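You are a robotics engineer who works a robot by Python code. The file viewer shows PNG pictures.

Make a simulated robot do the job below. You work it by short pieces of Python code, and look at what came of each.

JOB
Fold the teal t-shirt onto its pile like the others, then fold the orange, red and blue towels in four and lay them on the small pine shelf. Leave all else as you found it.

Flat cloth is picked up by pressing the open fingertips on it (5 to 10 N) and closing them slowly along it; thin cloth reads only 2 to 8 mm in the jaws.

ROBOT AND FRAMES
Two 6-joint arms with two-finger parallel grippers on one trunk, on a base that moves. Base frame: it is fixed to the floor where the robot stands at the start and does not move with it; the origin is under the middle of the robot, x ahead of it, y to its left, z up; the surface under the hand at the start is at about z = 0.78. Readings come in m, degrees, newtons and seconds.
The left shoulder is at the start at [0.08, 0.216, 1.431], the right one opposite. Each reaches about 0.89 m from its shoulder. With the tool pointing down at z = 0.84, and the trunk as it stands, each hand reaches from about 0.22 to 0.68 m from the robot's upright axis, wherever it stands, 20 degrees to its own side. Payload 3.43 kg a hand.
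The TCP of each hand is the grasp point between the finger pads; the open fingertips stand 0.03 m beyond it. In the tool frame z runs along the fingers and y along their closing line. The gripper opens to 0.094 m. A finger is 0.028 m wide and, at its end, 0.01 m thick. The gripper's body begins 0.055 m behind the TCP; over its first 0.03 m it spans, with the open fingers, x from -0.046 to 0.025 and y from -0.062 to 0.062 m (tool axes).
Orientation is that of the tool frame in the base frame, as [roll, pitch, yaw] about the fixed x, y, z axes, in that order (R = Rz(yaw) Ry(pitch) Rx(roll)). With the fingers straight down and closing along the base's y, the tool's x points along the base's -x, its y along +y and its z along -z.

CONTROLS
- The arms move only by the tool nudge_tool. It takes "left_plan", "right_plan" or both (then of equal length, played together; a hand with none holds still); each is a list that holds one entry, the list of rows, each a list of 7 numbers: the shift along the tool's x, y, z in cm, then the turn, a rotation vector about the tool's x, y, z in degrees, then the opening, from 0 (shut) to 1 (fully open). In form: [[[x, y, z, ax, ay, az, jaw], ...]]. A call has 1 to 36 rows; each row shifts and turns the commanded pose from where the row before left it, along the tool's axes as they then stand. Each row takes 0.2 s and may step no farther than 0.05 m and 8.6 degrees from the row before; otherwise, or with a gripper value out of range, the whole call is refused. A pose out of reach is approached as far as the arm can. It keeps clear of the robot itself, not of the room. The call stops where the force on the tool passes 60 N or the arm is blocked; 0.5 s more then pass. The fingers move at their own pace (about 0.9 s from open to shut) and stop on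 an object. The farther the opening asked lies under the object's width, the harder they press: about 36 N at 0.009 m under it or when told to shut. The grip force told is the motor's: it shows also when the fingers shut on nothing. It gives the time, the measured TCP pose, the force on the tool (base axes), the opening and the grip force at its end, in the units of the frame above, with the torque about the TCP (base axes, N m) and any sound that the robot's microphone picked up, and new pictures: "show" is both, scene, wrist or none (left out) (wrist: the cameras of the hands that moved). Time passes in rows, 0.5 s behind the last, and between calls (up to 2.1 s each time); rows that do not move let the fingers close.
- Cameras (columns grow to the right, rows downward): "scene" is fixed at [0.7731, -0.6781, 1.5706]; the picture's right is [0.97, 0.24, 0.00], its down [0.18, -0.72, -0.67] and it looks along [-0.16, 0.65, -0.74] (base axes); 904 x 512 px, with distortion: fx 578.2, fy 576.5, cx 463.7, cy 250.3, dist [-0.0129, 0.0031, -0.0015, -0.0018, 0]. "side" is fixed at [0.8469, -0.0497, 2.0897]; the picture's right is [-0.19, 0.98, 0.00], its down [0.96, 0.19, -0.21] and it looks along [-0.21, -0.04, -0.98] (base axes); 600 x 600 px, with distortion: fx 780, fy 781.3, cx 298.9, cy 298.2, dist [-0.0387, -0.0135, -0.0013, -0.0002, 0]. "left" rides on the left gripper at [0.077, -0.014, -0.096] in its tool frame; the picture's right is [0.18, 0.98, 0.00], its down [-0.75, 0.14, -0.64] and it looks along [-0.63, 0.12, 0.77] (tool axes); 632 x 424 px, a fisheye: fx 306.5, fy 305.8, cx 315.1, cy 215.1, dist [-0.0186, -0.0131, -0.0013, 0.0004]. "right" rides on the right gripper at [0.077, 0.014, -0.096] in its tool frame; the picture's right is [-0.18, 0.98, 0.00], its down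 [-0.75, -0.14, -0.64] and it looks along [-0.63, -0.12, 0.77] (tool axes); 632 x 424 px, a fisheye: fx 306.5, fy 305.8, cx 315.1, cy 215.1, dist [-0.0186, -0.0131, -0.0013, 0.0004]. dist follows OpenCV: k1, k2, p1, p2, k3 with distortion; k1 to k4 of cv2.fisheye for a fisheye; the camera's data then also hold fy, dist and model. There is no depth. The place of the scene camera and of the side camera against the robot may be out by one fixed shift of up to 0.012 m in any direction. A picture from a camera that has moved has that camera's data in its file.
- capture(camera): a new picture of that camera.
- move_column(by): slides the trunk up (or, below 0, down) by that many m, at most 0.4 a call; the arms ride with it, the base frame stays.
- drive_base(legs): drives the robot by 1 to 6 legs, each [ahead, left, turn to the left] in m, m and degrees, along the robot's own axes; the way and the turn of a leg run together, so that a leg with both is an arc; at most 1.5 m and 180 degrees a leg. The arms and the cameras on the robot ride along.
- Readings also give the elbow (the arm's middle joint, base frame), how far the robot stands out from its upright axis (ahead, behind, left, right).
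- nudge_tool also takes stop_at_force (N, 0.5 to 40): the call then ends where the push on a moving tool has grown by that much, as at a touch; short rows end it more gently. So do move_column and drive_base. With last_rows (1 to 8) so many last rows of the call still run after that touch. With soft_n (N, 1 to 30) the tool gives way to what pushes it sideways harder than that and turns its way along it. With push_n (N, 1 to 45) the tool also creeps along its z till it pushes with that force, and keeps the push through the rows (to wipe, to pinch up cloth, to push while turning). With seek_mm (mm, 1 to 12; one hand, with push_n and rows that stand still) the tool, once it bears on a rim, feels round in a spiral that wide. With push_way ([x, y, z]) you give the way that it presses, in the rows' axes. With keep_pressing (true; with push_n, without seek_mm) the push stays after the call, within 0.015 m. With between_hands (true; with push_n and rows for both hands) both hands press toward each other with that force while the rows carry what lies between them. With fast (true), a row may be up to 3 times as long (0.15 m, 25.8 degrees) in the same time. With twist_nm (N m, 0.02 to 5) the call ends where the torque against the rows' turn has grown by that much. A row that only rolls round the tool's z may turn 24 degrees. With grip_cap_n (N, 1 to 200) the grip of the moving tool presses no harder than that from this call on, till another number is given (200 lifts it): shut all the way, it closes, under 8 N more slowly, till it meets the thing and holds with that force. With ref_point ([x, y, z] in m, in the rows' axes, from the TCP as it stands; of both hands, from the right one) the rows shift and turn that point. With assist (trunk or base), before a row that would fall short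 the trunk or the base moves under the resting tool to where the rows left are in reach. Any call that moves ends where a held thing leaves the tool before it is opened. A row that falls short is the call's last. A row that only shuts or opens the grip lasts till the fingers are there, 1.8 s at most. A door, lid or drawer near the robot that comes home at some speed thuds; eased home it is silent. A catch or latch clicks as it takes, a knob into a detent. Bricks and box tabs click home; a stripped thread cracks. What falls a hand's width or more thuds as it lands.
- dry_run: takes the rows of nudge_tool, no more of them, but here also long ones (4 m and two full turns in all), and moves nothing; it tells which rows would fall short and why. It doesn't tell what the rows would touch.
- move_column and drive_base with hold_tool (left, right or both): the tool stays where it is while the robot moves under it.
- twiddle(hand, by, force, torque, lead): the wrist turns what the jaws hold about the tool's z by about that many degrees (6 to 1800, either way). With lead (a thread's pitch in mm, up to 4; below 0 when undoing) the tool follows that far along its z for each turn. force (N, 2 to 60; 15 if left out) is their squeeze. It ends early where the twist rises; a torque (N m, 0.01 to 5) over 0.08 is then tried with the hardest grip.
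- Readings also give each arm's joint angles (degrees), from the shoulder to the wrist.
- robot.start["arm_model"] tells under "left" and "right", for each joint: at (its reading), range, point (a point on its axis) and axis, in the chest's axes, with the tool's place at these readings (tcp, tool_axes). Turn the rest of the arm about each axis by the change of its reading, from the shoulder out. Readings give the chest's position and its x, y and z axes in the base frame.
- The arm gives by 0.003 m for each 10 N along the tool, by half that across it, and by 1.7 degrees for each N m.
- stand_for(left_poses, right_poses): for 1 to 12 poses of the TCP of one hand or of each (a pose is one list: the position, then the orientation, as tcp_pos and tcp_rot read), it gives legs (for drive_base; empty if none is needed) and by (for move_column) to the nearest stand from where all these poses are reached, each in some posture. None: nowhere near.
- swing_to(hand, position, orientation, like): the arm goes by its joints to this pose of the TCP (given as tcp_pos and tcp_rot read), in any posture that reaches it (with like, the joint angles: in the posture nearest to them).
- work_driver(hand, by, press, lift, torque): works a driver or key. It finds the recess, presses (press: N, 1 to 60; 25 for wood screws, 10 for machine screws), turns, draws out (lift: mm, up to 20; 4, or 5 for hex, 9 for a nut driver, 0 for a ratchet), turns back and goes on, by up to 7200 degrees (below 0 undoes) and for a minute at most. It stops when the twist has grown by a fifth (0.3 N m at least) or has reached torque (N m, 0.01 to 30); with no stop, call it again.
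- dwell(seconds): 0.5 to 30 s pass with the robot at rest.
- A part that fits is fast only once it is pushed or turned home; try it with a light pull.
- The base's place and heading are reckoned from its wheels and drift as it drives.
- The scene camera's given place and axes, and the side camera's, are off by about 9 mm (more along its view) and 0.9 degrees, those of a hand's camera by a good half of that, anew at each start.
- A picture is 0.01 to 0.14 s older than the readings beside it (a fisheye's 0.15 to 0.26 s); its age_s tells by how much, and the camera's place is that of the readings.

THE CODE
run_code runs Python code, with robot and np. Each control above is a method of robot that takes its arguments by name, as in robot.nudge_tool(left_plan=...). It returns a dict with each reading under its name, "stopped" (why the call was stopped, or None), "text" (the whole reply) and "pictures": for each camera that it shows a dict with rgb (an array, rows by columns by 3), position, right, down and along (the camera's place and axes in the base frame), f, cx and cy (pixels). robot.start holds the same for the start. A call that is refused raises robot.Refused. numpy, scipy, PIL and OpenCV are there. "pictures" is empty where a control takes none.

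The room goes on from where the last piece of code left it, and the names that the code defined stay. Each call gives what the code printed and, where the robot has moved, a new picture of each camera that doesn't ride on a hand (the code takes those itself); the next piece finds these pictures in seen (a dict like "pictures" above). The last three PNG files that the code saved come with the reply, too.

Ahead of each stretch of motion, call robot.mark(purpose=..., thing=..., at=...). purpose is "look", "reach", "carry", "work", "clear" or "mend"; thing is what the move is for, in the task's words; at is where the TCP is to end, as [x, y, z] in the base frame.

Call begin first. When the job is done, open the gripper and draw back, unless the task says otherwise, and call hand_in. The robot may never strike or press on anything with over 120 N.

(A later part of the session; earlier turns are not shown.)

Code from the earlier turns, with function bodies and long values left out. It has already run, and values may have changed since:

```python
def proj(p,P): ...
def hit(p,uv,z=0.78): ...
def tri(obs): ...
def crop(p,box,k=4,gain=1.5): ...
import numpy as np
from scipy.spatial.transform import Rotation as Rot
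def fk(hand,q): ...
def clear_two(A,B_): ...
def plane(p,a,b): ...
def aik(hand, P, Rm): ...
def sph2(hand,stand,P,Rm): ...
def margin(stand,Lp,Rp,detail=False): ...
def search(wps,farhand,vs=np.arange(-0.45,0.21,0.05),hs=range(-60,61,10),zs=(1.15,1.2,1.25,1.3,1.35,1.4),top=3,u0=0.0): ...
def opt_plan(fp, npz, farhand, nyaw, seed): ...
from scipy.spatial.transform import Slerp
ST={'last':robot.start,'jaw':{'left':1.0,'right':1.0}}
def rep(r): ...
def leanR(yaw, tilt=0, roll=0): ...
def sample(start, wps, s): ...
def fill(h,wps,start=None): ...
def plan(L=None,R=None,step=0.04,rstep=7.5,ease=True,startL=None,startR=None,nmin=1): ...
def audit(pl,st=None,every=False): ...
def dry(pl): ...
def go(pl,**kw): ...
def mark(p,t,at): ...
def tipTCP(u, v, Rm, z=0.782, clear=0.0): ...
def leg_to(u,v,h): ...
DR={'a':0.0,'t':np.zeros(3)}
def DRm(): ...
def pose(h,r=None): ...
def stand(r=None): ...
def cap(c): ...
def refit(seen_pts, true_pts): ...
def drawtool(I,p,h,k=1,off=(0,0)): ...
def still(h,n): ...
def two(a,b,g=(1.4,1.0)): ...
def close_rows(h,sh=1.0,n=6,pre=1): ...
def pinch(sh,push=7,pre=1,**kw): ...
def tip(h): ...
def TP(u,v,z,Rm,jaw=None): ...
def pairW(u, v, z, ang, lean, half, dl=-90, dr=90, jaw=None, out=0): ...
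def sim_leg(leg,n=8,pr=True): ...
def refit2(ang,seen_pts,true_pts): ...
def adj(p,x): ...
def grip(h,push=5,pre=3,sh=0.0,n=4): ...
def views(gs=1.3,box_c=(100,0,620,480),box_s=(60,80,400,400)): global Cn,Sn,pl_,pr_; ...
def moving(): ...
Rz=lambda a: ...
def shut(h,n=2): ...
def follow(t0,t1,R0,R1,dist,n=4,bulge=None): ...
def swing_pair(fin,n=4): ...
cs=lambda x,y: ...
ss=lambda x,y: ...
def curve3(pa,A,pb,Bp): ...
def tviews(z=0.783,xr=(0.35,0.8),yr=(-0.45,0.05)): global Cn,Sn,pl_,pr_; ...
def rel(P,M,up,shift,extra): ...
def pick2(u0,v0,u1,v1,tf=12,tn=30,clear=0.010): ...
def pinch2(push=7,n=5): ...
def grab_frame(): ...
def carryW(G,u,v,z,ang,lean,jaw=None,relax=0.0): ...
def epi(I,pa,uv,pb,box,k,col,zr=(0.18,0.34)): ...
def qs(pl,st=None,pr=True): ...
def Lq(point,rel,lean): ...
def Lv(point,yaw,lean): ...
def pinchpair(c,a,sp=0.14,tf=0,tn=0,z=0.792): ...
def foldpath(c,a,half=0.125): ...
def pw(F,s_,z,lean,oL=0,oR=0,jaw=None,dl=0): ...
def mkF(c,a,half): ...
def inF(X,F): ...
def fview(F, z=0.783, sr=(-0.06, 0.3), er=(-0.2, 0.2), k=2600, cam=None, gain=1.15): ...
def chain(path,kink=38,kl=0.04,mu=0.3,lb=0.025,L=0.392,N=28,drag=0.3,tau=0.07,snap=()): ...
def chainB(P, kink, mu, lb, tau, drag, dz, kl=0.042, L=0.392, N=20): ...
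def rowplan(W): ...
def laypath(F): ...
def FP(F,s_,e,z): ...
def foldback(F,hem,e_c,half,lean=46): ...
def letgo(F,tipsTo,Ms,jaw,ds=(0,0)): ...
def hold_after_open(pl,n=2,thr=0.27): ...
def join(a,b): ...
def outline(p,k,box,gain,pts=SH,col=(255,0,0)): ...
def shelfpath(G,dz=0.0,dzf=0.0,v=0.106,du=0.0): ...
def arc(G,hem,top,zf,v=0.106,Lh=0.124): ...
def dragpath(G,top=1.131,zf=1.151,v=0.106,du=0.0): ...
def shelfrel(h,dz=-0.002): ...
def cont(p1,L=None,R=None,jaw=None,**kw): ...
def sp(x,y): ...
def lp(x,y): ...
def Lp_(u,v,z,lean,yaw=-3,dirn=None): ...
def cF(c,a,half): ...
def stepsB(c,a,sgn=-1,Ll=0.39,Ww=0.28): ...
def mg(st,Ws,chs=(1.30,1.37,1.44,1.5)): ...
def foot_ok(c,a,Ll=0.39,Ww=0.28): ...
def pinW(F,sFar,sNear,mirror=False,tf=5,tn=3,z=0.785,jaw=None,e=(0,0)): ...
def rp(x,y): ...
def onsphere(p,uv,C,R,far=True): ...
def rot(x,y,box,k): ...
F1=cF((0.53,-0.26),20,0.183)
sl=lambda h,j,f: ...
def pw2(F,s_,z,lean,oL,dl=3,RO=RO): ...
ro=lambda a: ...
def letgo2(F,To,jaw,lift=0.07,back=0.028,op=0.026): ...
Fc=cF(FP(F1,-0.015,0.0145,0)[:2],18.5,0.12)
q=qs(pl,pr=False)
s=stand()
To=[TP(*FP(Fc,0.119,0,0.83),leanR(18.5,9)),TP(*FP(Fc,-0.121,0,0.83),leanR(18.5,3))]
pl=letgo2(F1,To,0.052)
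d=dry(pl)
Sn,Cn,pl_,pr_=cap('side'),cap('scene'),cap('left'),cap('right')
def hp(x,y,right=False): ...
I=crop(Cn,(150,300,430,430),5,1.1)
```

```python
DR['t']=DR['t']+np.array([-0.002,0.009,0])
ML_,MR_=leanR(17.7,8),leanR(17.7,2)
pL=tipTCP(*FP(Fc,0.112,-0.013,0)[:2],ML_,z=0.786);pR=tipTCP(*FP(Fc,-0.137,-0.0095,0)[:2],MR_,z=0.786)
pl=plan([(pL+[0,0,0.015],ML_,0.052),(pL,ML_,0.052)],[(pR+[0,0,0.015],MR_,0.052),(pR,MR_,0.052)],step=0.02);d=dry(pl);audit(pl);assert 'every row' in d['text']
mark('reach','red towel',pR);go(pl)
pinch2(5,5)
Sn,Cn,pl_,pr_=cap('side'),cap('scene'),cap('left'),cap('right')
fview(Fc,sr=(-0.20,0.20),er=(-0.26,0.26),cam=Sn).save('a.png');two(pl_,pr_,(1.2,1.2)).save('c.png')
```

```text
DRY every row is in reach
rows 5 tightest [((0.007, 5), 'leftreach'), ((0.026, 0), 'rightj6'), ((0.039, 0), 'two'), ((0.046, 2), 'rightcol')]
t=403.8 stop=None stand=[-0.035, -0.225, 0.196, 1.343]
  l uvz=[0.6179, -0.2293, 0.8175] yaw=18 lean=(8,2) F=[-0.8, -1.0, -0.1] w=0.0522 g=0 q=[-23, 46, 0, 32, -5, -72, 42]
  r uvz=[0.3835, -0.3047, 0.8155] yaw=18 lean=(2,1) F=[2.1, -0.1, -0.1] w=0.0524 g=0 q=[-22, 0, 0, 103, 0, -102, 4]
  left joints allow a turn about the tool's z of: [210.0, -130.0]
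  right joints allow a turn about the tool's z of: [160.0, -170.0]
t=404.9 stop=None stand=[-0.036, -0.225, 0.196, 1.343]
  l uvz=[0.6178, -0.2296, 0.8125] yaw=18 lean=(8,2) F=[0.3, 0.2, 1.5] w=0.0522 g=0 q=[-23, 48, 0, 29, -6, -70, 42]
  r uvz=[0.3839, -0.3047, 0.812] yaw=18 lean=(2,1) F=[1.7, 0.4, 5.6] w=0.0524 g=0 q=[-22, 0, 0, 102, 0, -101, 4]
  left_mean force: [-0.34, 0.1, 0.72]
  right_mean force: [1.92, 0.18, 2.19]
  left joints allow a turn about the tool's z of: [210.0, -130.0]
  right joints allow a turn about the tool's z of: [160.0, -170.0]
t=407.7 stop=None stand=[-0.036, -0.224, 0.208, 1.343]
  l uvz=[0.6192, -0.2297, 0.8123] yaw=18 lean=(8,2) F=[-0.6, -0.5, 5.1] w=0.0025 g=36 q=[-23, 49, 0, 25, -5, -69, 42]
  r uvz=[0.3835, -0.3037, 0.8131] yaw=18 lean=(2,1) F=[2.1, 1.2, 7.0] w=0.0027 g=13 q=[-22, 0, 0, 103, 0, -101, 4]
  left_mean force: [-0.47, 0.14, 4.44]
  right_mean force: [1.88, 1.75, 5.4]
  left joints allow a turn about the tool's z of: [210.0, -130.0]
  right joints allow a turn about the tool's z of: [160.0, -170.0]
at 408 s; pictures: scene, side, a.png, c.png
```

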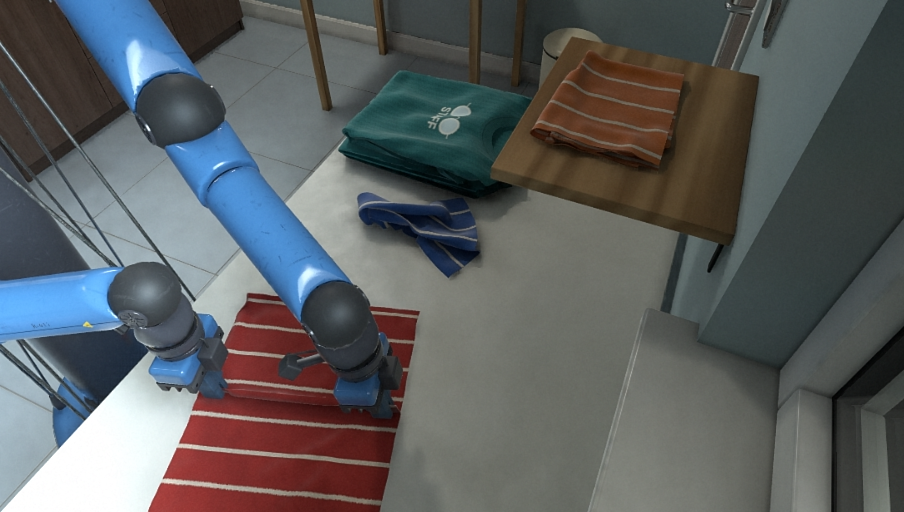

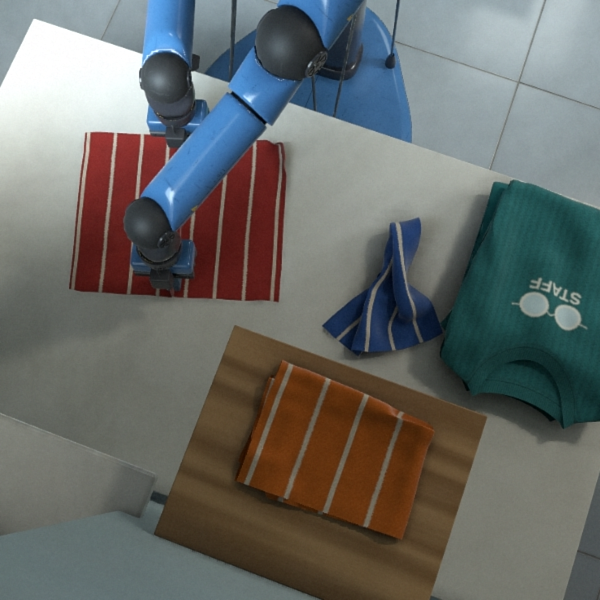

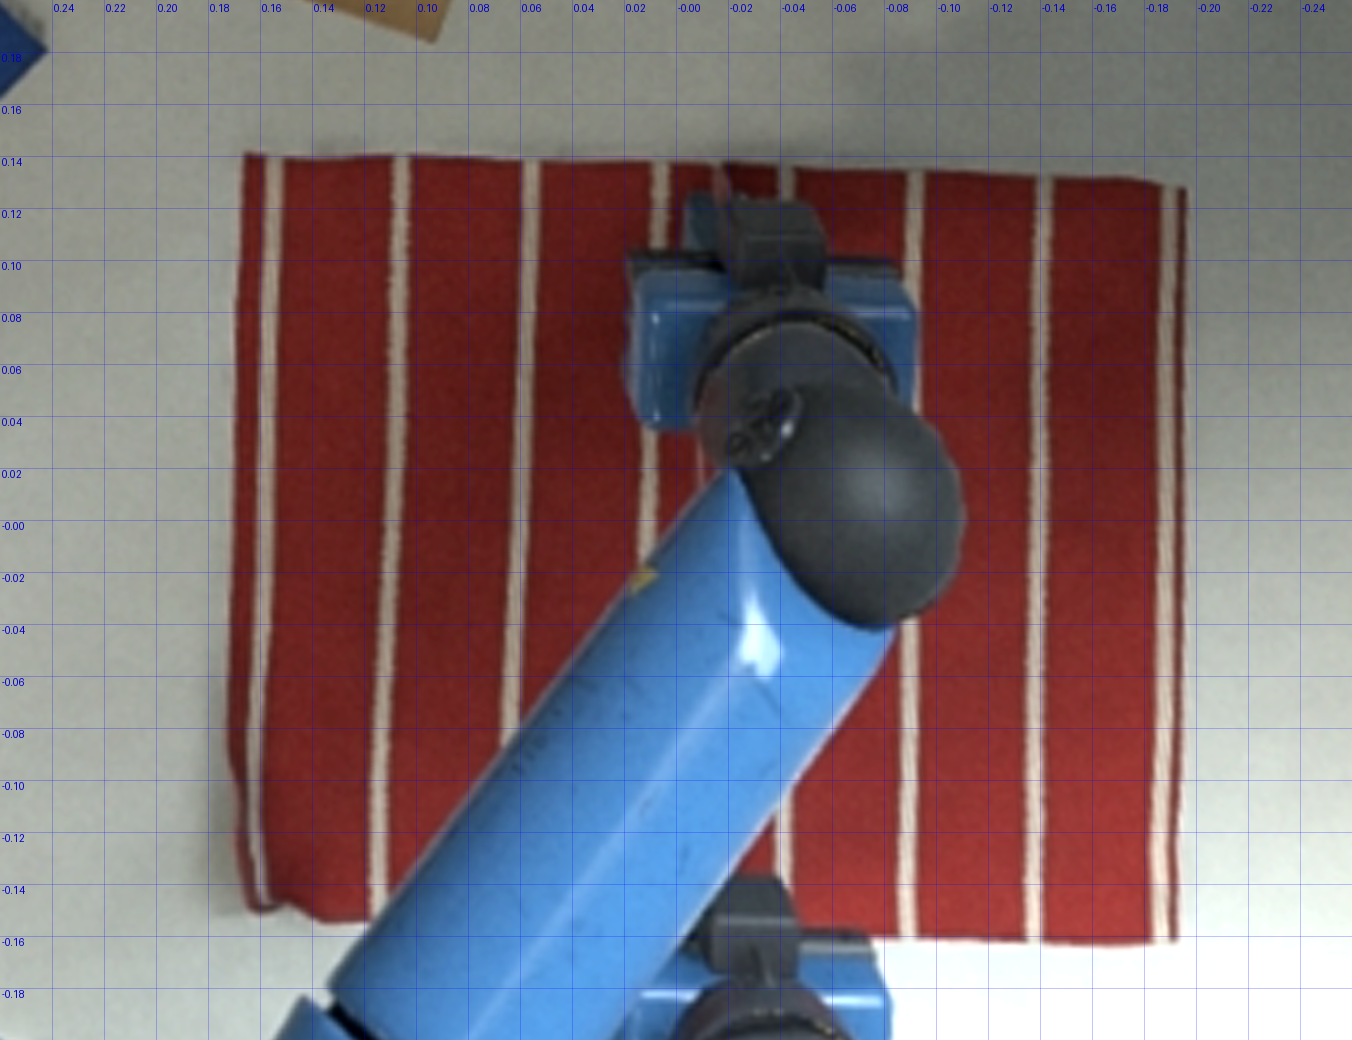

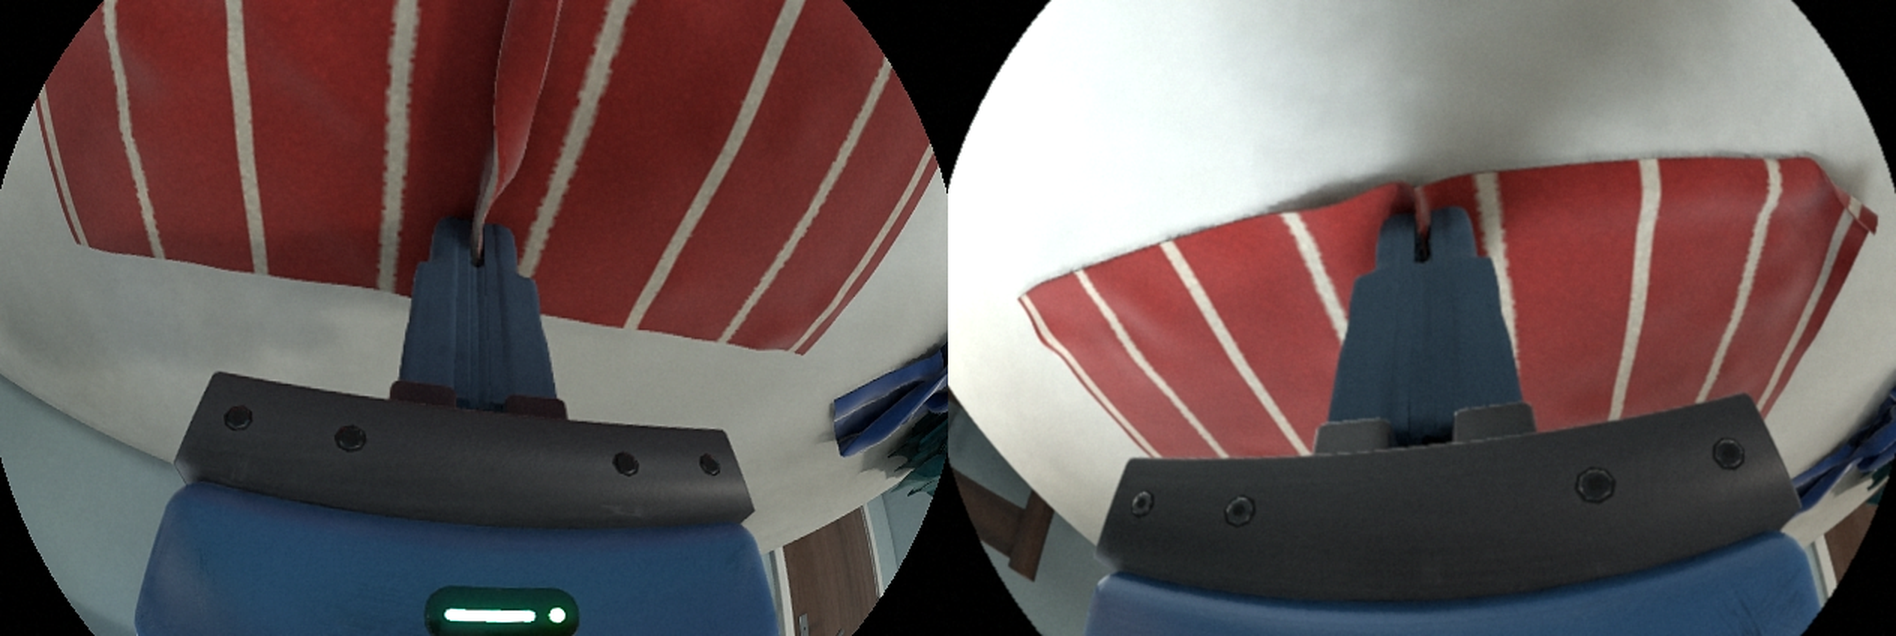

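```python
G=grab_frame();print(G['ang'],G['m'],np.linalg.norm(tip('left')-tip('right')))
def layW(G,F,pts): return [carryW(G,*FP(F,s_,0,z),F['a'],l) for s_,z,l in pts]
LAY2=((0.133,0.972,46),(0.116,0.957,46),(0.075,0.946,45),(0.043,0.928,44),(0.0,0.899,43),(-0.048,0.855,42),(-0.083,0.812,41),(-0.089,0.799,40))
s=stand()
for a2,c2 in((-25,(0.55,-0.25)),(-20,(0.55,-0.25)),(-30,(0.55,-0.25)),(-25,(0.56,-0.22)),(-25,(0.54,-0.28))):
    F2=cF(c2,a2,0.12)
    W=[carryW(G,0.51,-0.268,0.84,-71,8),carryW(G,0.54,-0.275,0.93,-62,24),carryW(G,0.61,-0.29,0.997,-42,40),carryW(G,*FP(F2,0.135,0,0.997),a2,46)]+layW(G,F2,LAY2)
    pw_=pinW(F2,0.07,-0.08,True,tf=5,tn=0)
    print(a2,c2,min(margin(s,w[0][:2],w[1][:2],True)[0] for w in W[1:]),margin(s,W[-1][0][:2],W[-1][1][:2],True)[:2],margin(s,pw_[0][:2],pw_[1][:2],True))
```

```text
-72.60846371971996 [ 0.50389209 -0.26588792  0.78285449] 0.25000646277753286
-25 (0.55, -0.25) (-0.023, 'rightj6') [(0.043, 'rightcol'), (0.045, 'lefttable')] [(-0.007, 'two'), (0.021, 'rightreach'), (0.052, 'leftcol')]
-20 (0.55, -0.25) (-0.023, 'rightj6') [(0.045, 'lefttable'), (0.045, 'righttable')] [(-0.014, 'two'), (0.019, 'rightreach'), (0.051, 'leftcol')]
-30 (0.55, -0.25) (-0.023, 'rightj6') [(0.038, 'rightcol'), (0.045, 'lefttable')] [(-0.0, 'two'), (0.024, 'rightreach'), (0.054, 'leftcol')]
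-25 (0.56, -0.22) (-0.023, 'rightj6') [(0.039, 'rightcol'), (0.045, 'lefttable')] [(-0.0, 'two'), (0.004, 'rightreach'), (0.057, 'leftcol')]
-25 (0.54, -0.28) (-0.023, 'rightj6') [(0.045, 'lefttable'), (0.045, 'righttable')] [(-0.012, 'two'), (0.036, 'rightreach'), (0.048, 'leftcol')]
at 408 s; pictures: none, as the robot has not moved
```

```python
F2=cF((0.55,-0.25),-30,0.12)
W=[carryW(G,0.52,-0.266,0.825,-69,5),carryW(G,0.575,-0.275,0.91,-53,23),carryW(G,0.63,-0.298,0.988,-38,40),carryW(G,*FP(F2,0.135,0,0.997),-30,46)]
pl=plan([w[0] for w in W],[w[1] for w in W],step=0.028);d=dry(pl);audit(pl);q=qs(pl,pr=False);print(np.hstack([q['left'],q['right']])[::2].round(0).astype(int))
print(np.linalg.norm((pl['left']['P']+0.03*pl['left']['M'][:,:,2])-(pl['right']['P']+0.03*pl['right']['M'][:,:,2]),axis=1).round(3))
pw_=pinW(F2,0.07,-0.08,True,tf=4,tn=-4);print(margin(s,pw_[0][:2],pw_[1][:2],True))
```

```text
DRY every row is in reach
rows 14 tightest [((0.002, 0), 'leftreach'), ((0.013, 6), 'rightj6'), ((0.046, 0), 'rightcol'), ((0.081, 8), 'two'), ((0.084, 13), 'leftcol')]
[[ -23   50   25   -5  -68   42    0  -22    0  103    0 -101    4    0]
 [ -21   44   42   -2  -77   42    0  -23    3  106   -5 -107    0    0]
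 [ -17   40   56    3  -81   47    0  -24    7  108  -14 -110  -10    0]
 [ -15   38   65    7  -82   52    0  -23   11  109  -21 -111  -22    0]
 [ -14   37   72    9  -81   58    0  -22   13  111  -27 -109  -33    0]
 [ -13   36   78    9  -78   65    0  -20   15  112  -30 -104  -43    0]
 [ -14   35   79    6  -71   73    0  -15   16  111  -29  -94  -52    0]
 [ -16   35   78    3  -67   79    0  -12   17  109  -27  -87  -57    0]]
[0.25  0.25  0.25  0.25  0.25  0.25  0.25  0.249 0.248 0.248 0.248 0.25
 0.252 0.251 0.25 ]
[(0.015, 'two'), (0.021, 'rightreach'), (0.052, 'leftcol')]
at 408 s; pictures: scene, side
```

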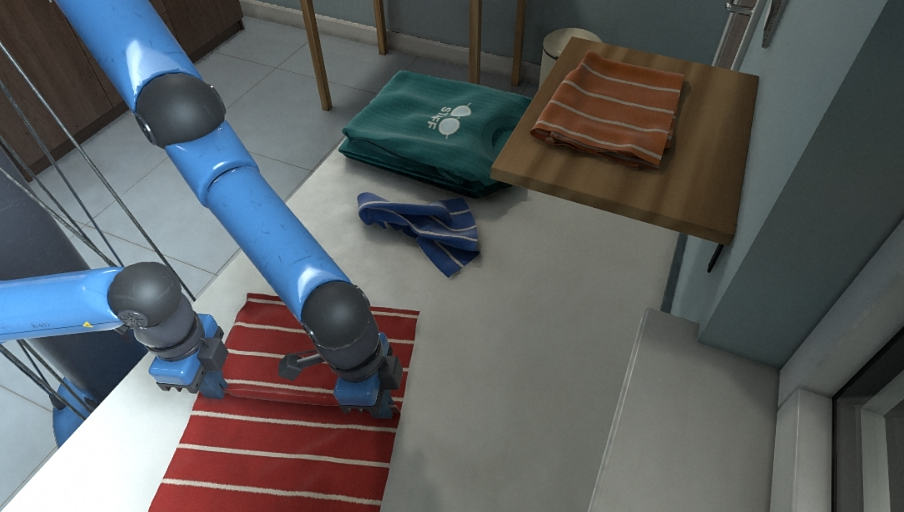

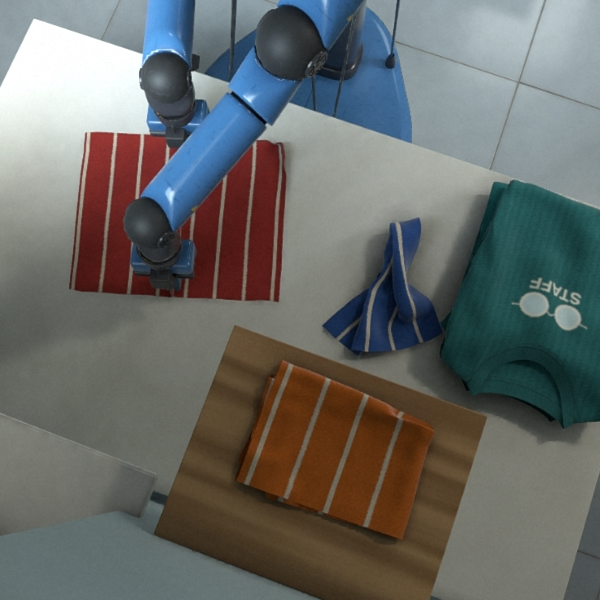

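```python
def up_first(dz=0.004):
    return rowplan([[(pose(h)[0]+[0,0,dz],pose(h)[1],0.0) for h in('left','right')]])
pl=cont(up_first(),[w[0] for w in W],[w[1] for w in W],step=0.028)
mark('work','red towel',W[-1][1][0]);go(pl)
Sn,Cn,pl_,pr_=cap('side'),cap('scene'),cap('left'),cap('right')
crop(Cn,(230,150,650,512),3,1.2).save('a.png');crop(Sn,(20,150,300,400),4,1.2).save('b.png');two(pl_,pr_,(1.2,1.2)).save('c.png')
```

```text
t=411.2 stop=None stand=[-0.035, -0.225, 0.197, 1.343]
  l uvz=[0.7082, -0.2024, 1.0148] yaw=60 lean=(45,-19) F=[-0.2, -3.9, -1.2] w=0.0025 g=36 q=[-16, 34, 0, 78, 3, -66, 79]
  r uvz=[0.5864, -0.4162, 1.014] yaw=61 lean=(42,-25) F=[0.1, 2.6, -2.4] w=0.0027 g=13 q=[-12, 16, 0, 108, -27, -87, -57]
  left joints allow a turn about the tool's z of: [250.0, -90.0]
  right joints allow a turn about the tool's z of: [230.0, -110.0]
at 411 s; pictures: scene, side, a.png, b.png, c.png
```

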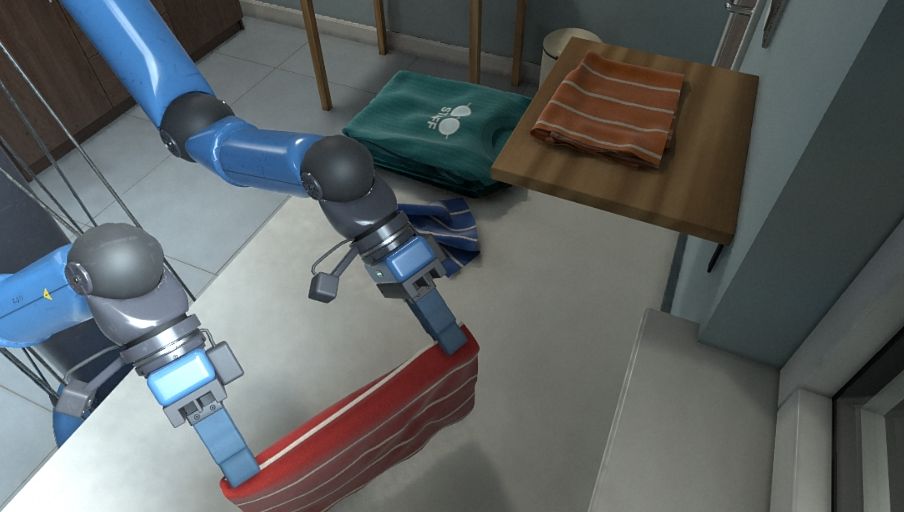

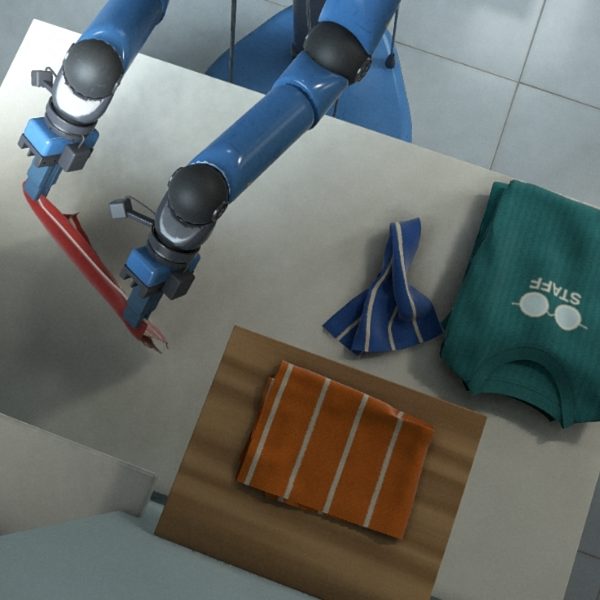

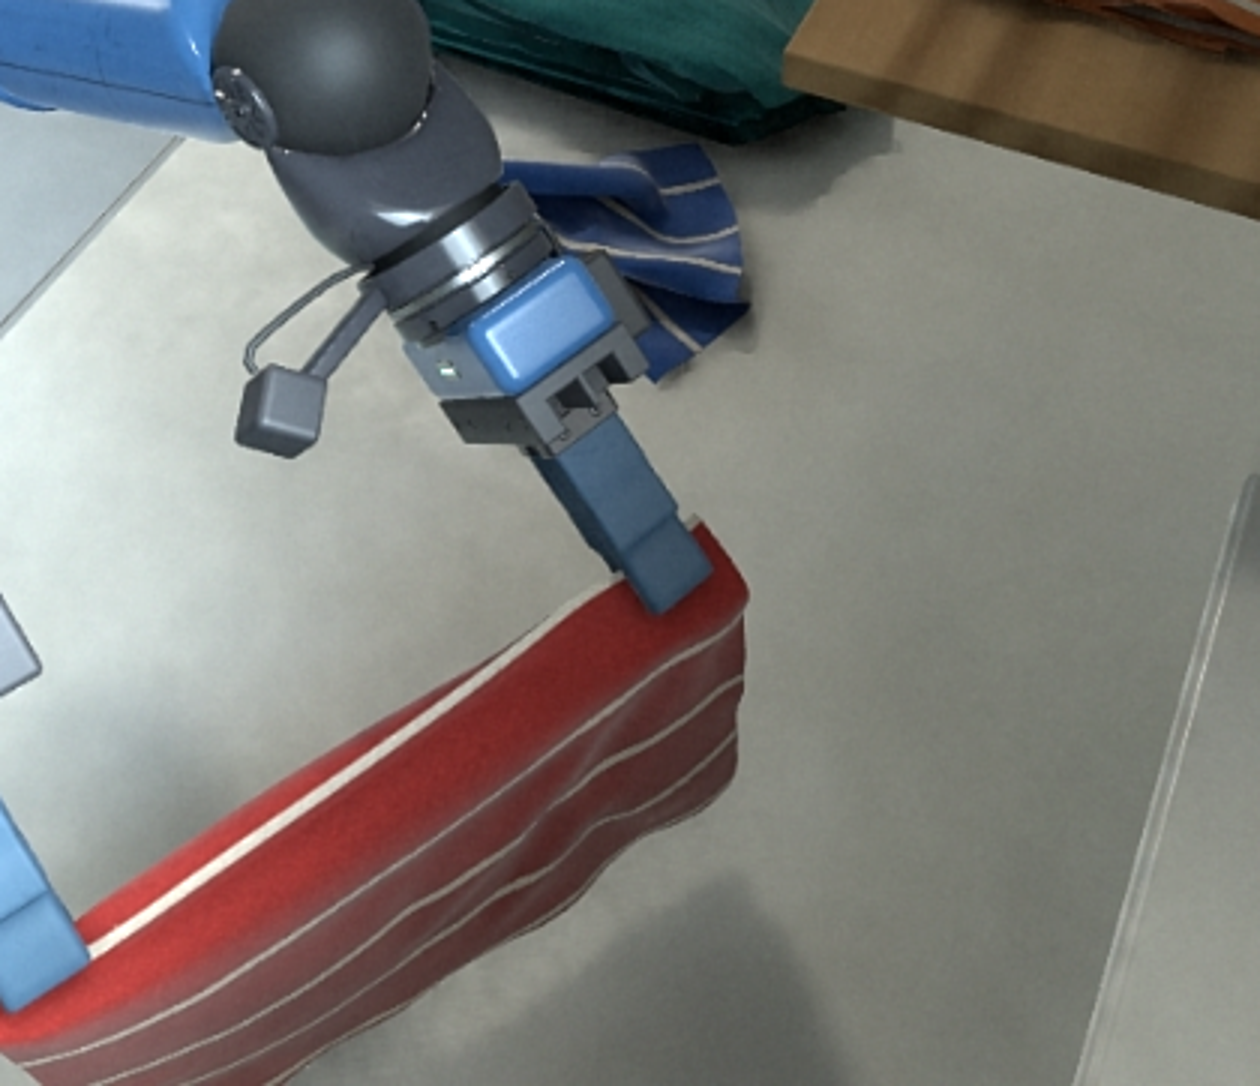

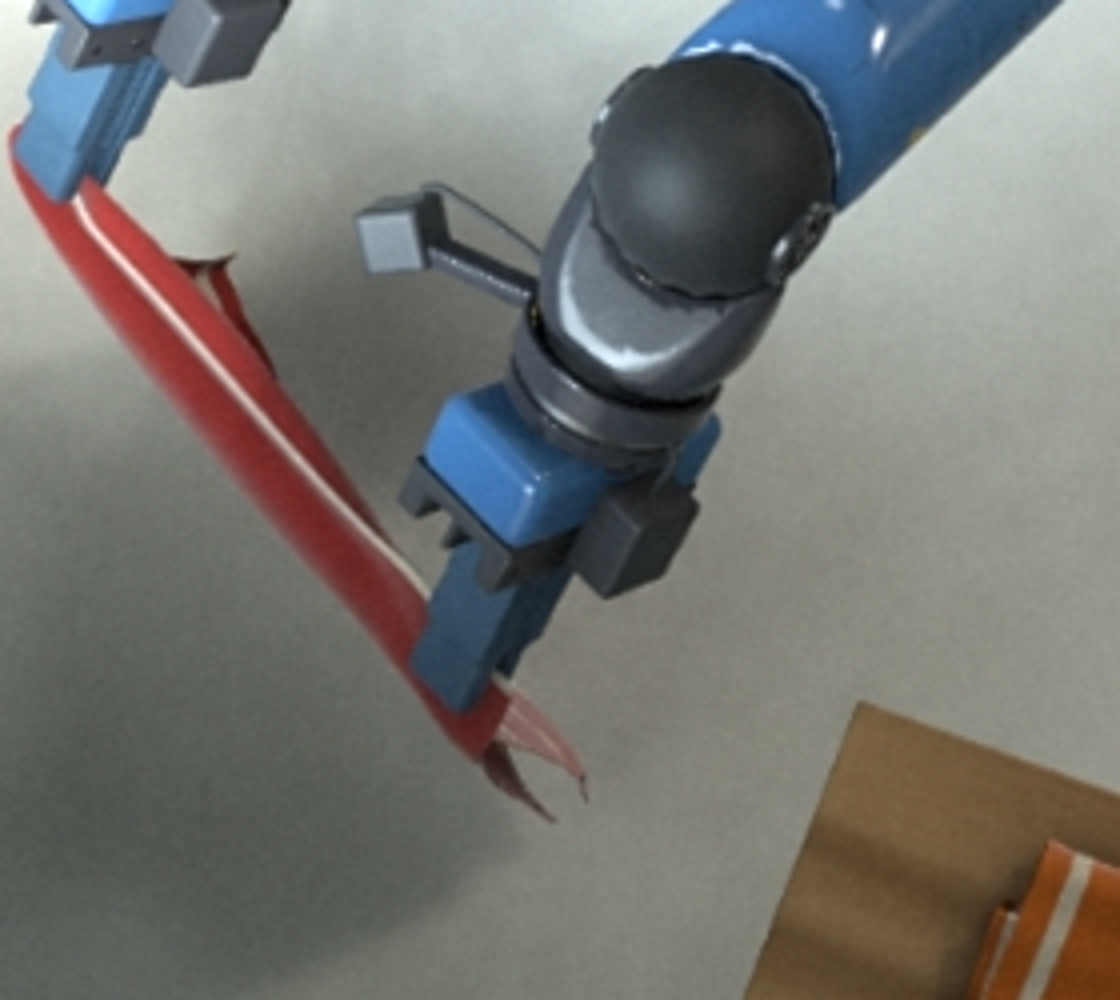

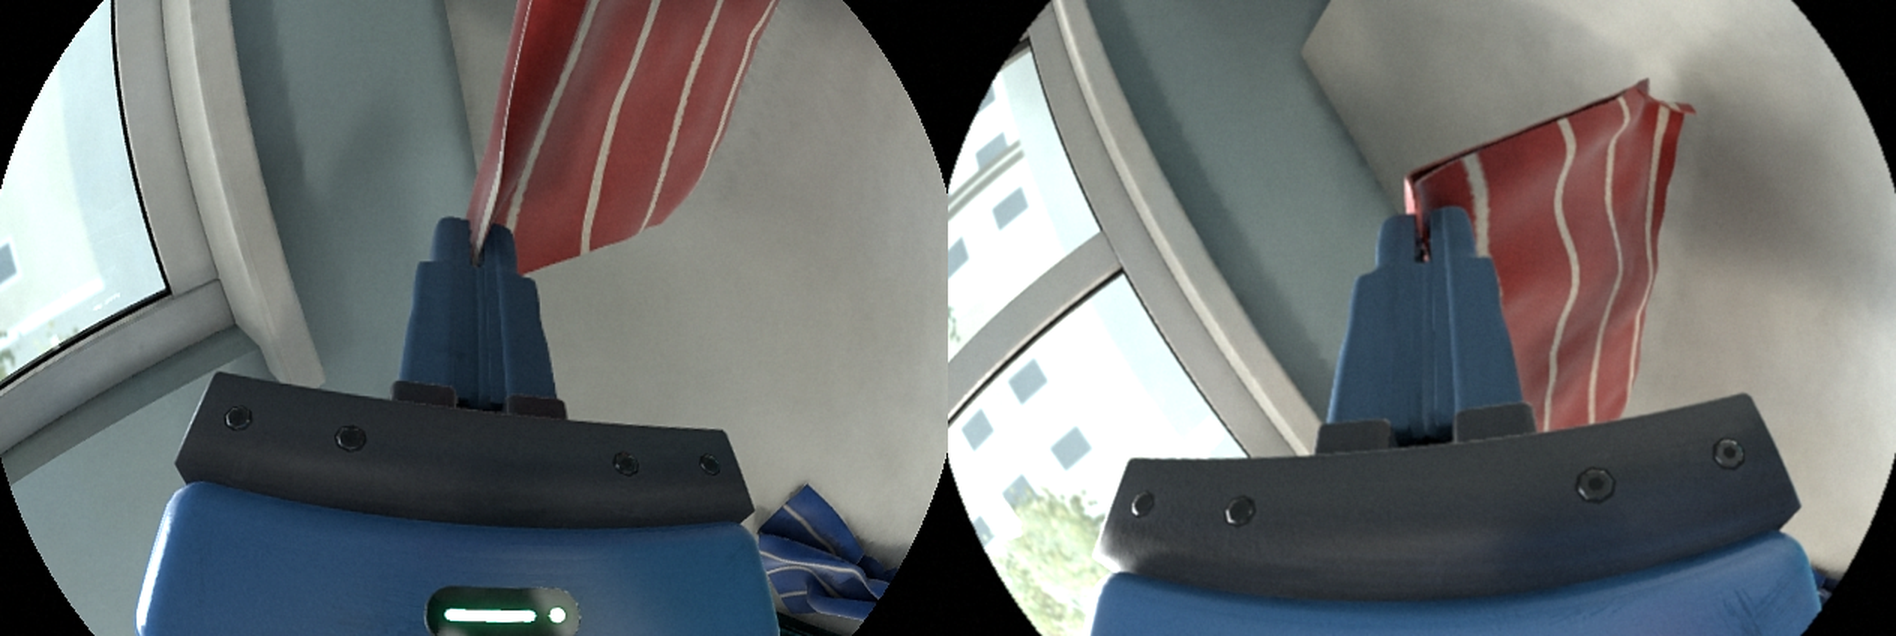

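```python
Sn,Cn,pl_,pr_=cap('side'),cap('scene'),cap('left'),cap('right')
crop(pr_,(390,30,530,200),7,1.3).rotate(-90,expand=True).save('a.png');crop(Sn,(40,190,120,270),12,1.2).save('b.png');crop(Sn,(120,300,190,370),12,1.2).save('c.png')
print(pr_['position'],inF(pr_['position'],F2),inF(tip('right'),F2))
```

```text
[ 0.47799681 -0.44689234  1.0691    ] [ 0.036 -0.207  1.069] [ 0.136 -0.125  0.993]
at 413 s; pictures: a.png, b.png, c.png
```

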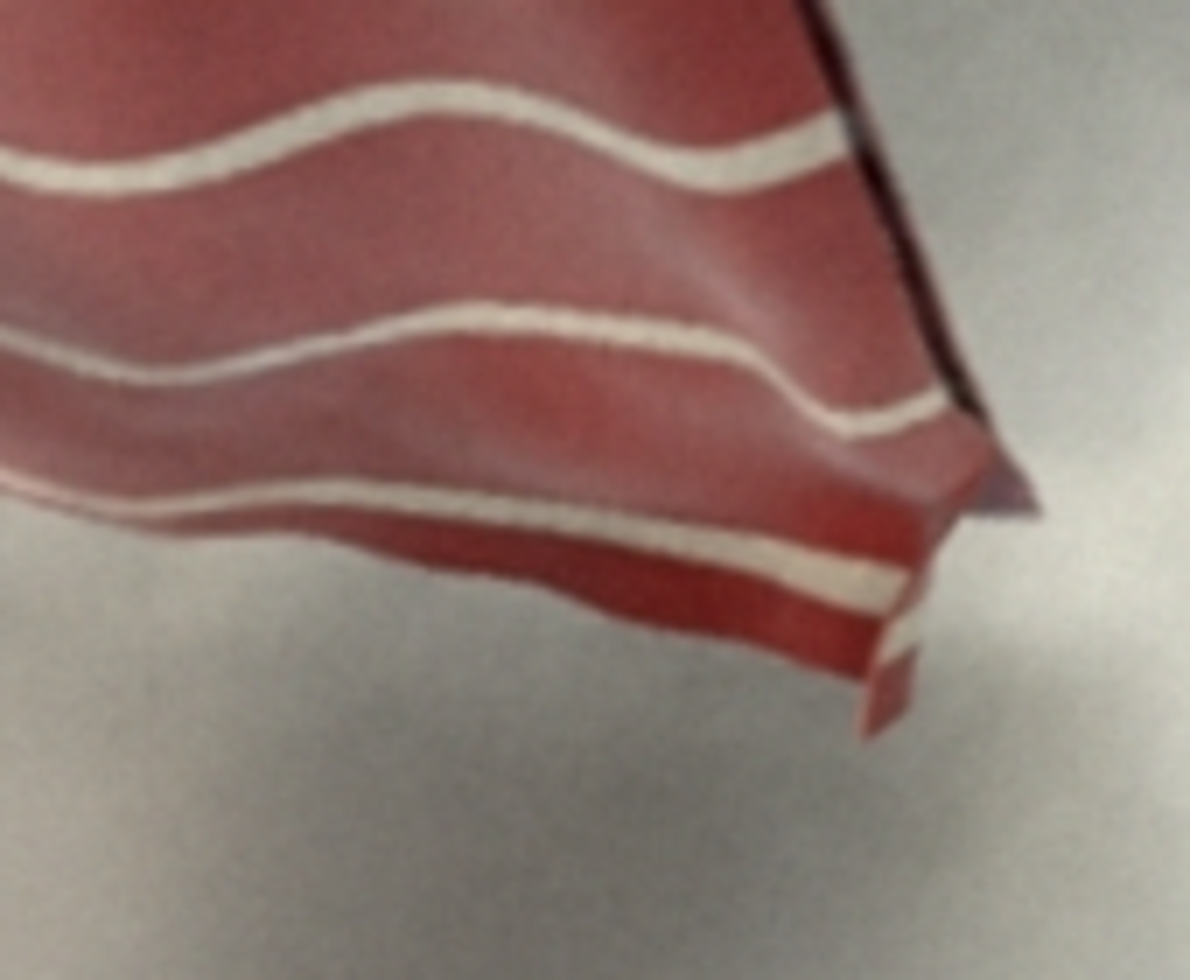

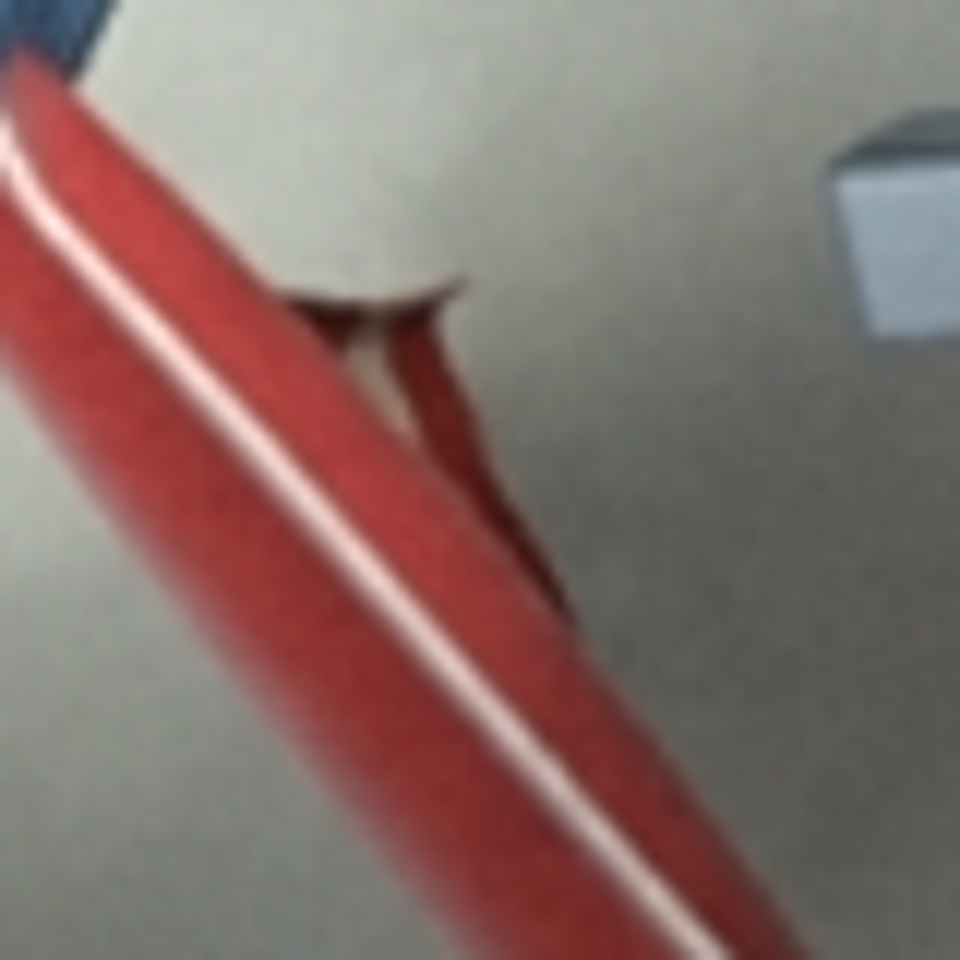

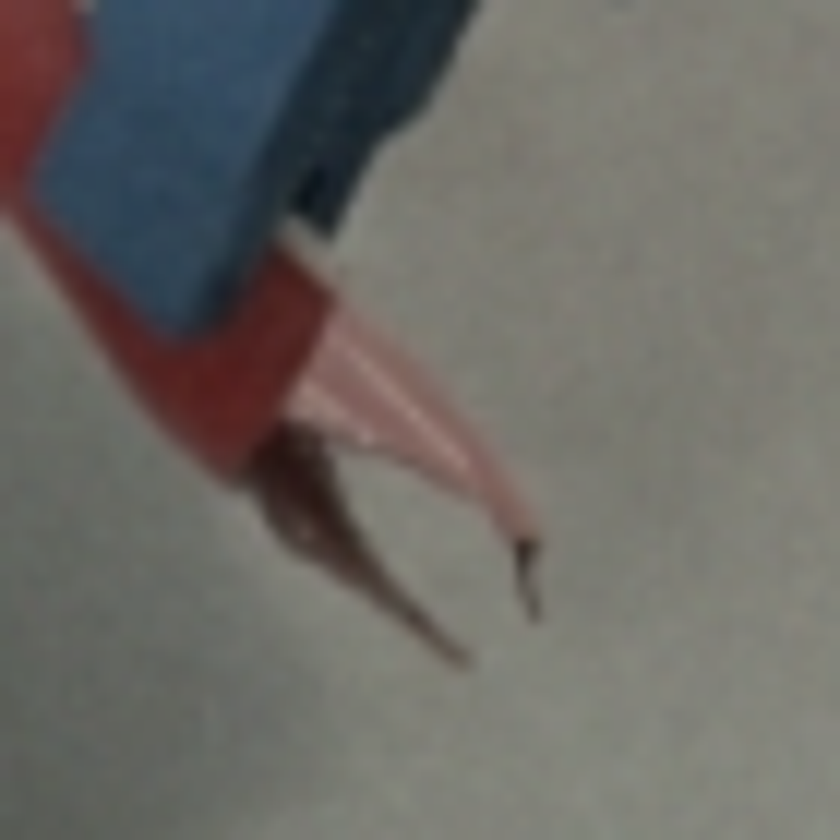

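```python
def r90(x,y,box,k): # picture turned by -90 (clockwise): new x = H-1-oldy, new y = oldx
    H=(box[3]-box[1])*k;return (box[0]+(y+.5)/k-.5,box[1]+(H-1-x+.5)/k-.5)
bx=(390,30,530,200)
cp=lambda x,y,o,k:(o[0]+(x+.5)/k-.5,o[1]+(y+.5)/k-.5)
for nm,a,b in(('A tip',r90(868,742,bx,7),cp(467,277,(40,190),12)),('hem next to it',r90(866,682,bx,7),cp(437,312,(40,190),12)),('stripe',r90(897,595,bx,7),cp(370,335,(40,190),12)),('hem 6cm in',r90(450,572,bx,7),cp(565,605,(40,190),12))):
    X,e=tri([(pr_,a),(Sn,b)]);print(nm,inF(X,F2),np.round(e[0],4),inF(hit(Sn,b,0.82),F2))
for nm,a in(('B',r90(1040,517,bx,7)),('bend',r90(990,450,bx,7)),('hem mid',r90(180,540,bx,7))):
    print(nm,[inF(hit(pr_,a,z),F2).tolist() for z in(0.80,0.815,0.83,0.845)])
print(inF(hit(Sn,cp(470,665,(120,300),12),0.812),F2),inF(hit(Sn,cp(540,620,(120,300),12),0.812),F2),inF(tip('left'),F2))
```

```text
A tip [ 0.101 -0.137  0.82 ] 0.0028 [ 0.103 -0.138  0.82 ]
hem next to it [ 0.107 -0.135  0.821] 0.0023 [ 0.11  -0.136  0.82 ]
stripe [ 0.117 -0.137  0.824] 0.0018 [ 0.119 -0.14   0.82 ]
hem 6cm in [ 0.117 -0.082  0.834] 0.0048 [ 0.122 -0.089  0.82 ]
B [[0.134, -0.147, 0.8], [0.129, -0.15, 0.815], [0.124, -0.154, 0.83], [0.118, -0.157, 0.845]]
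bend [[0.144, -0.138, 0.8], [0.138, -0.142, 0.815], [0.132, -0.146, 0.83], [0.126, -0.15, 0.845]]
hem mid [[0.123, -0.015, 0.8], [0.118, -0.026, 0.815], [0.113, -0.037, 0.83], [0.108, -0.047, 0.845]]
[0.148 0.143 0.812] [0.137 0.144 0.812] [0.135 0.124 0.994]
at 413 s; pictures: none, as the robot has not moved
```

```python
s=stand();res=[]
def fwdpts(l0,l1): 
    P=((-0.035,0.990),(-0.030,0.966),(-0.013,0.955),(0.028,0.944),(0.060,0.927),(0.103,0.898),(0.150,0.854),(0.181,0.815),(0.188,0.798))
    return [(s_,z,l0+(l1-l0)*np.clip((s_+0.02)/0.2,0,1)) for s_,z in P]
for a in(12,18,24):
  for cu in(0.42,0.44,0.46,0.48):
    for cv in(-0.26,-0.29,-0.32,-0.35):
      for l0 in(30,38):
        F2=cF((cu,cv),a,0.12);Wl=layW(G,F2,fwdpts(l0,-5));pw_=pinW(F2,0.165,0.022,False,tf=4,tn=-3)
        for ch in(1.343,):
            st=(s[0],s[1],s[2],ch);m=[margin(st,w[0][:2],w[1][:2],True)[0] for w in Wl];m2=margin(st,pw_[0][:2],pw_[1][:2],True)[0]
            res.append((min(min(m)[0],m2[0]+0.005),a,cu,cv,l0,min(m),int(np.argmin([x[0] for x in m])),m2))
res.sort(key=lambda x:-x[0])
for x in res[:14]: print(x)
```

```text
(-0.006, 12, 0.42, -0.26, 38, (-0.006, 'rightreach'), 8, (-0.011, 'two'))
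(-0.009, 12, 0.42, -0.29, 38, (-0.009, 'leftj6'), 0, (-0.006, 'two'))
(-0.014, 12, 0.42, -0.32, 38, (-0.014, 'leftj6'), 0, (-0.0, 'two'))
(-0.017, 12, 0.42, -0.35, 38, (-0.017, 'leftj6'), 0, (-0.006, 'leftreach'))
(-0.018, 12, 0.44, -0.35, 38, (-0.018, 'rightreach'), 8, (-0.021, 'leftreach'))
(-0.019, 12, 0.44, -0.32, 38, (-0.019, 'rightreach'), 8, (-0.008, 'leftreach'))
(-0.021, 12, 0.44, -0.29, 38, (-0.021, 'rightreach'), 8, (-0.003, 'two'))
(-0.021, 18, 0.42, -0.26, 38, (-0.021, 'leftj6'), 0, (-0.005, 'two'))
(-0.024, 12, 0.44, -0.26, 30, (-0.024, 'leftj6'), 0, (-0.01, 'two'))
(-0.024, 12, 0.44, -0.26, 38, (-0.024, 'rightreach'), 8, (-0.01, 'two'))
(-0.026, 18, 0.44, -0.35, 38, (-0.026, 'leftj6'), 0, (-0.011, 'leftreach'))
(-0.027, 18, 0.42, -0.29, 38, (-0.027, 'leftj6'), 0, (0.0, 'two'))
(-0.027, 18, 0.44, -0.32, 38, (-0.027, 'rightreach'), 8, (0.001, 'leftreach'))
(-0.028, 12, 0.44, -0.29, 30, (-0.028, 'leftj6'), 0, (-0.003, 'two'))
at 413 s; pictures: none, as the robot has not moved
```

```python
res=[]
for a in(6,10,14,18):
  for cu in(0.40,0.415,0.43,0.445):
    for cv in(-0.26,-0.29,-0.32):
      for l0 in(40,48):
        F2=cF((cu,cv),a,0.12);Wl=layW(G,F2,fwdpts(l0,-3))
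        m=[margin(s,w[0][:2],w[1][:2],True)[0] for w in Wl]
        pw_=pinW(F2,0.168,0.020,False,tf=3,tn=-9);m2=margin(s,pw_[0][:2],pw_[1][:2],True)[0]
        res.append((min(min(m)[0],m2[0]),a,cu,cv,l0,min(m),int(np.argmin([x[0] for x in m])),m2))
res.sort(key=lambda x:-x[0])
for x in res[:14]: print(x)
```

```text
(0.003, 14, 0.415, -0.29, 48, (0.003, 'leftcol'), 0, (0.016, 'two'))
(0.002, 10, 0.415, -0.26, 40, (0.002, 'rightel'), 0, (0.002, 'two'))
(0.002, 10, 0.415, -0.29, 40, (0.002, 'leftj6'), 0, (0.011, 'two'))
(0.002, 14, 0.415, -0.26, 48, (0.002, 'rightreach'), 8, (0.008, 'two'))
(0.001, 10, 0.415, -0.29, 48, (0.001, 'rightel'), 0, (0.011, 'two'))
(0.0, 6, 0.43, -0.26, 40, (0.005, 'rightel'), 0, (0.0, 'two'))
(0.0, 6, 0.43, -0.26, 48, (0.003, 'rightel'), 0, (0.0, 'two'))
(0.0, 10, 0.415, -0.26, 48, (0.0, 'rightel'), 0, (0.002, 'two'))
(-0.0, 10, 0.415, -0.32, 48, (-0.0, 'leftcol'), 0, (0.003, 'leftreach'))
(-0.001, 10, 0.43, -0.29, 40, (-0.001, 'rightreach'), 8, (0.004, 'leftreach'))
(-0.001, 10, 0.43, -0.29, 48, (-0.001, 'rightreach'), 8, (0.004, 'leftreach'))
(-0.001, 14, 0.4, -0.26, 48, (-0.001, 'rightel'), 0, (0.008, 'two'))
(-0.002, 6, 0.43, -0.29, 40, (0.004, 'rightel'), 0, (-0.002, 'leftreach'))
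(-0.002, 6, 0.43, -0.29, 48, (0.002, 'rightel'), 0, (-0.002, 'leftreach'))
at 413 s; pictures: none, as the robot has not moved
```

```python
F2=cF((0.42,-0.285),12,0.125)
def fwdpts(l0,l1): 
    P=((-0.022,0.990),(-0.019,0.966),(-0.003,0.955),(0.035,0.944),(0.065,0.927),(0.106,0.898),(0.152,0.854),(0.182,0.815),(0.188,0.798))
    return [(s_,z,l0+(l1-l0)*np.clip((s_+0.01)/0.19,0,1)) for s_,z in P]
Wl=layW(G,F2,fwdpts(44,-3))
W=[carryW(G,0.53,-0.305,0.997,-8,46),Wl[0]]
pl=plan([w[0] for w in W],[w[1] for w in W],step=0.032)
p2=cont(pl,[w[0] for w in Wl[1:]],[w[1] for w in Wl[1:]],step=0.025);d=dry(p2);audit(p2);q=qs(p2,pr=False);print(np.hstack([q['left'],q['right']])[::2].round(0).astype(int))
```

```text
DRY every row is in reach
rows 27 tightest [((0.004, 27), 'rightreach'), ((0.013, 13), 'rightel'), ((0.017, 13), 'leftj6'), ((0.019, 13), 'leftcol'), ((0.031, 27), 'leftreach')]
[[ -16   34   78    3  -66   79    0  -12   16  108  -27  -87  -57    0]
 [ -18   27   91   -3  -72   87    0  -11   12  115  -23  -86  -63    0]
 [ -22   19  104  -12  -78   96    0   -8    6  123  -16  -86  -71    0]
 [ -27   12  115  -20  -84  105    0   -5    1  130   -9  -85  -79    0]
 [ -34    6  123  -29  -91  114    0   -2   -4  135   -1  -86  -87    0]
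 [ -42    1  129  -37  -99  123    0    1   -8  139    6  -87  -94    0]
 [ -50   -2  133  -44 -107  131    0    4  -12  143   12  -88 -101    0]
 [ -52   -4  132  -45 -107  135    0    4  -14  141   13  -85 -103    0]
 [ -43   -1  126  -37 -105  132    0    1   -6  132   10  -89 -101    0]
 [ -33    7  118  -26 -108  125    0   -2    6  120    7  -99  -98    0]
 [ -26   15  105  -18 -109  121    0   -4   15  104    5 -103  -97    0]
 [ -21   22   90  -12 -108  119    0   -5   25   86    3 -102  -97    0]
 [ -17   30   72   -8 -103  117    0   -6   35   63    3  -97  -96    0]
 [ -15   38   51   -6  -95  117    0   -6   47   34    2  -85  -96    0]]
at 413 s; pictures: scene, side
```

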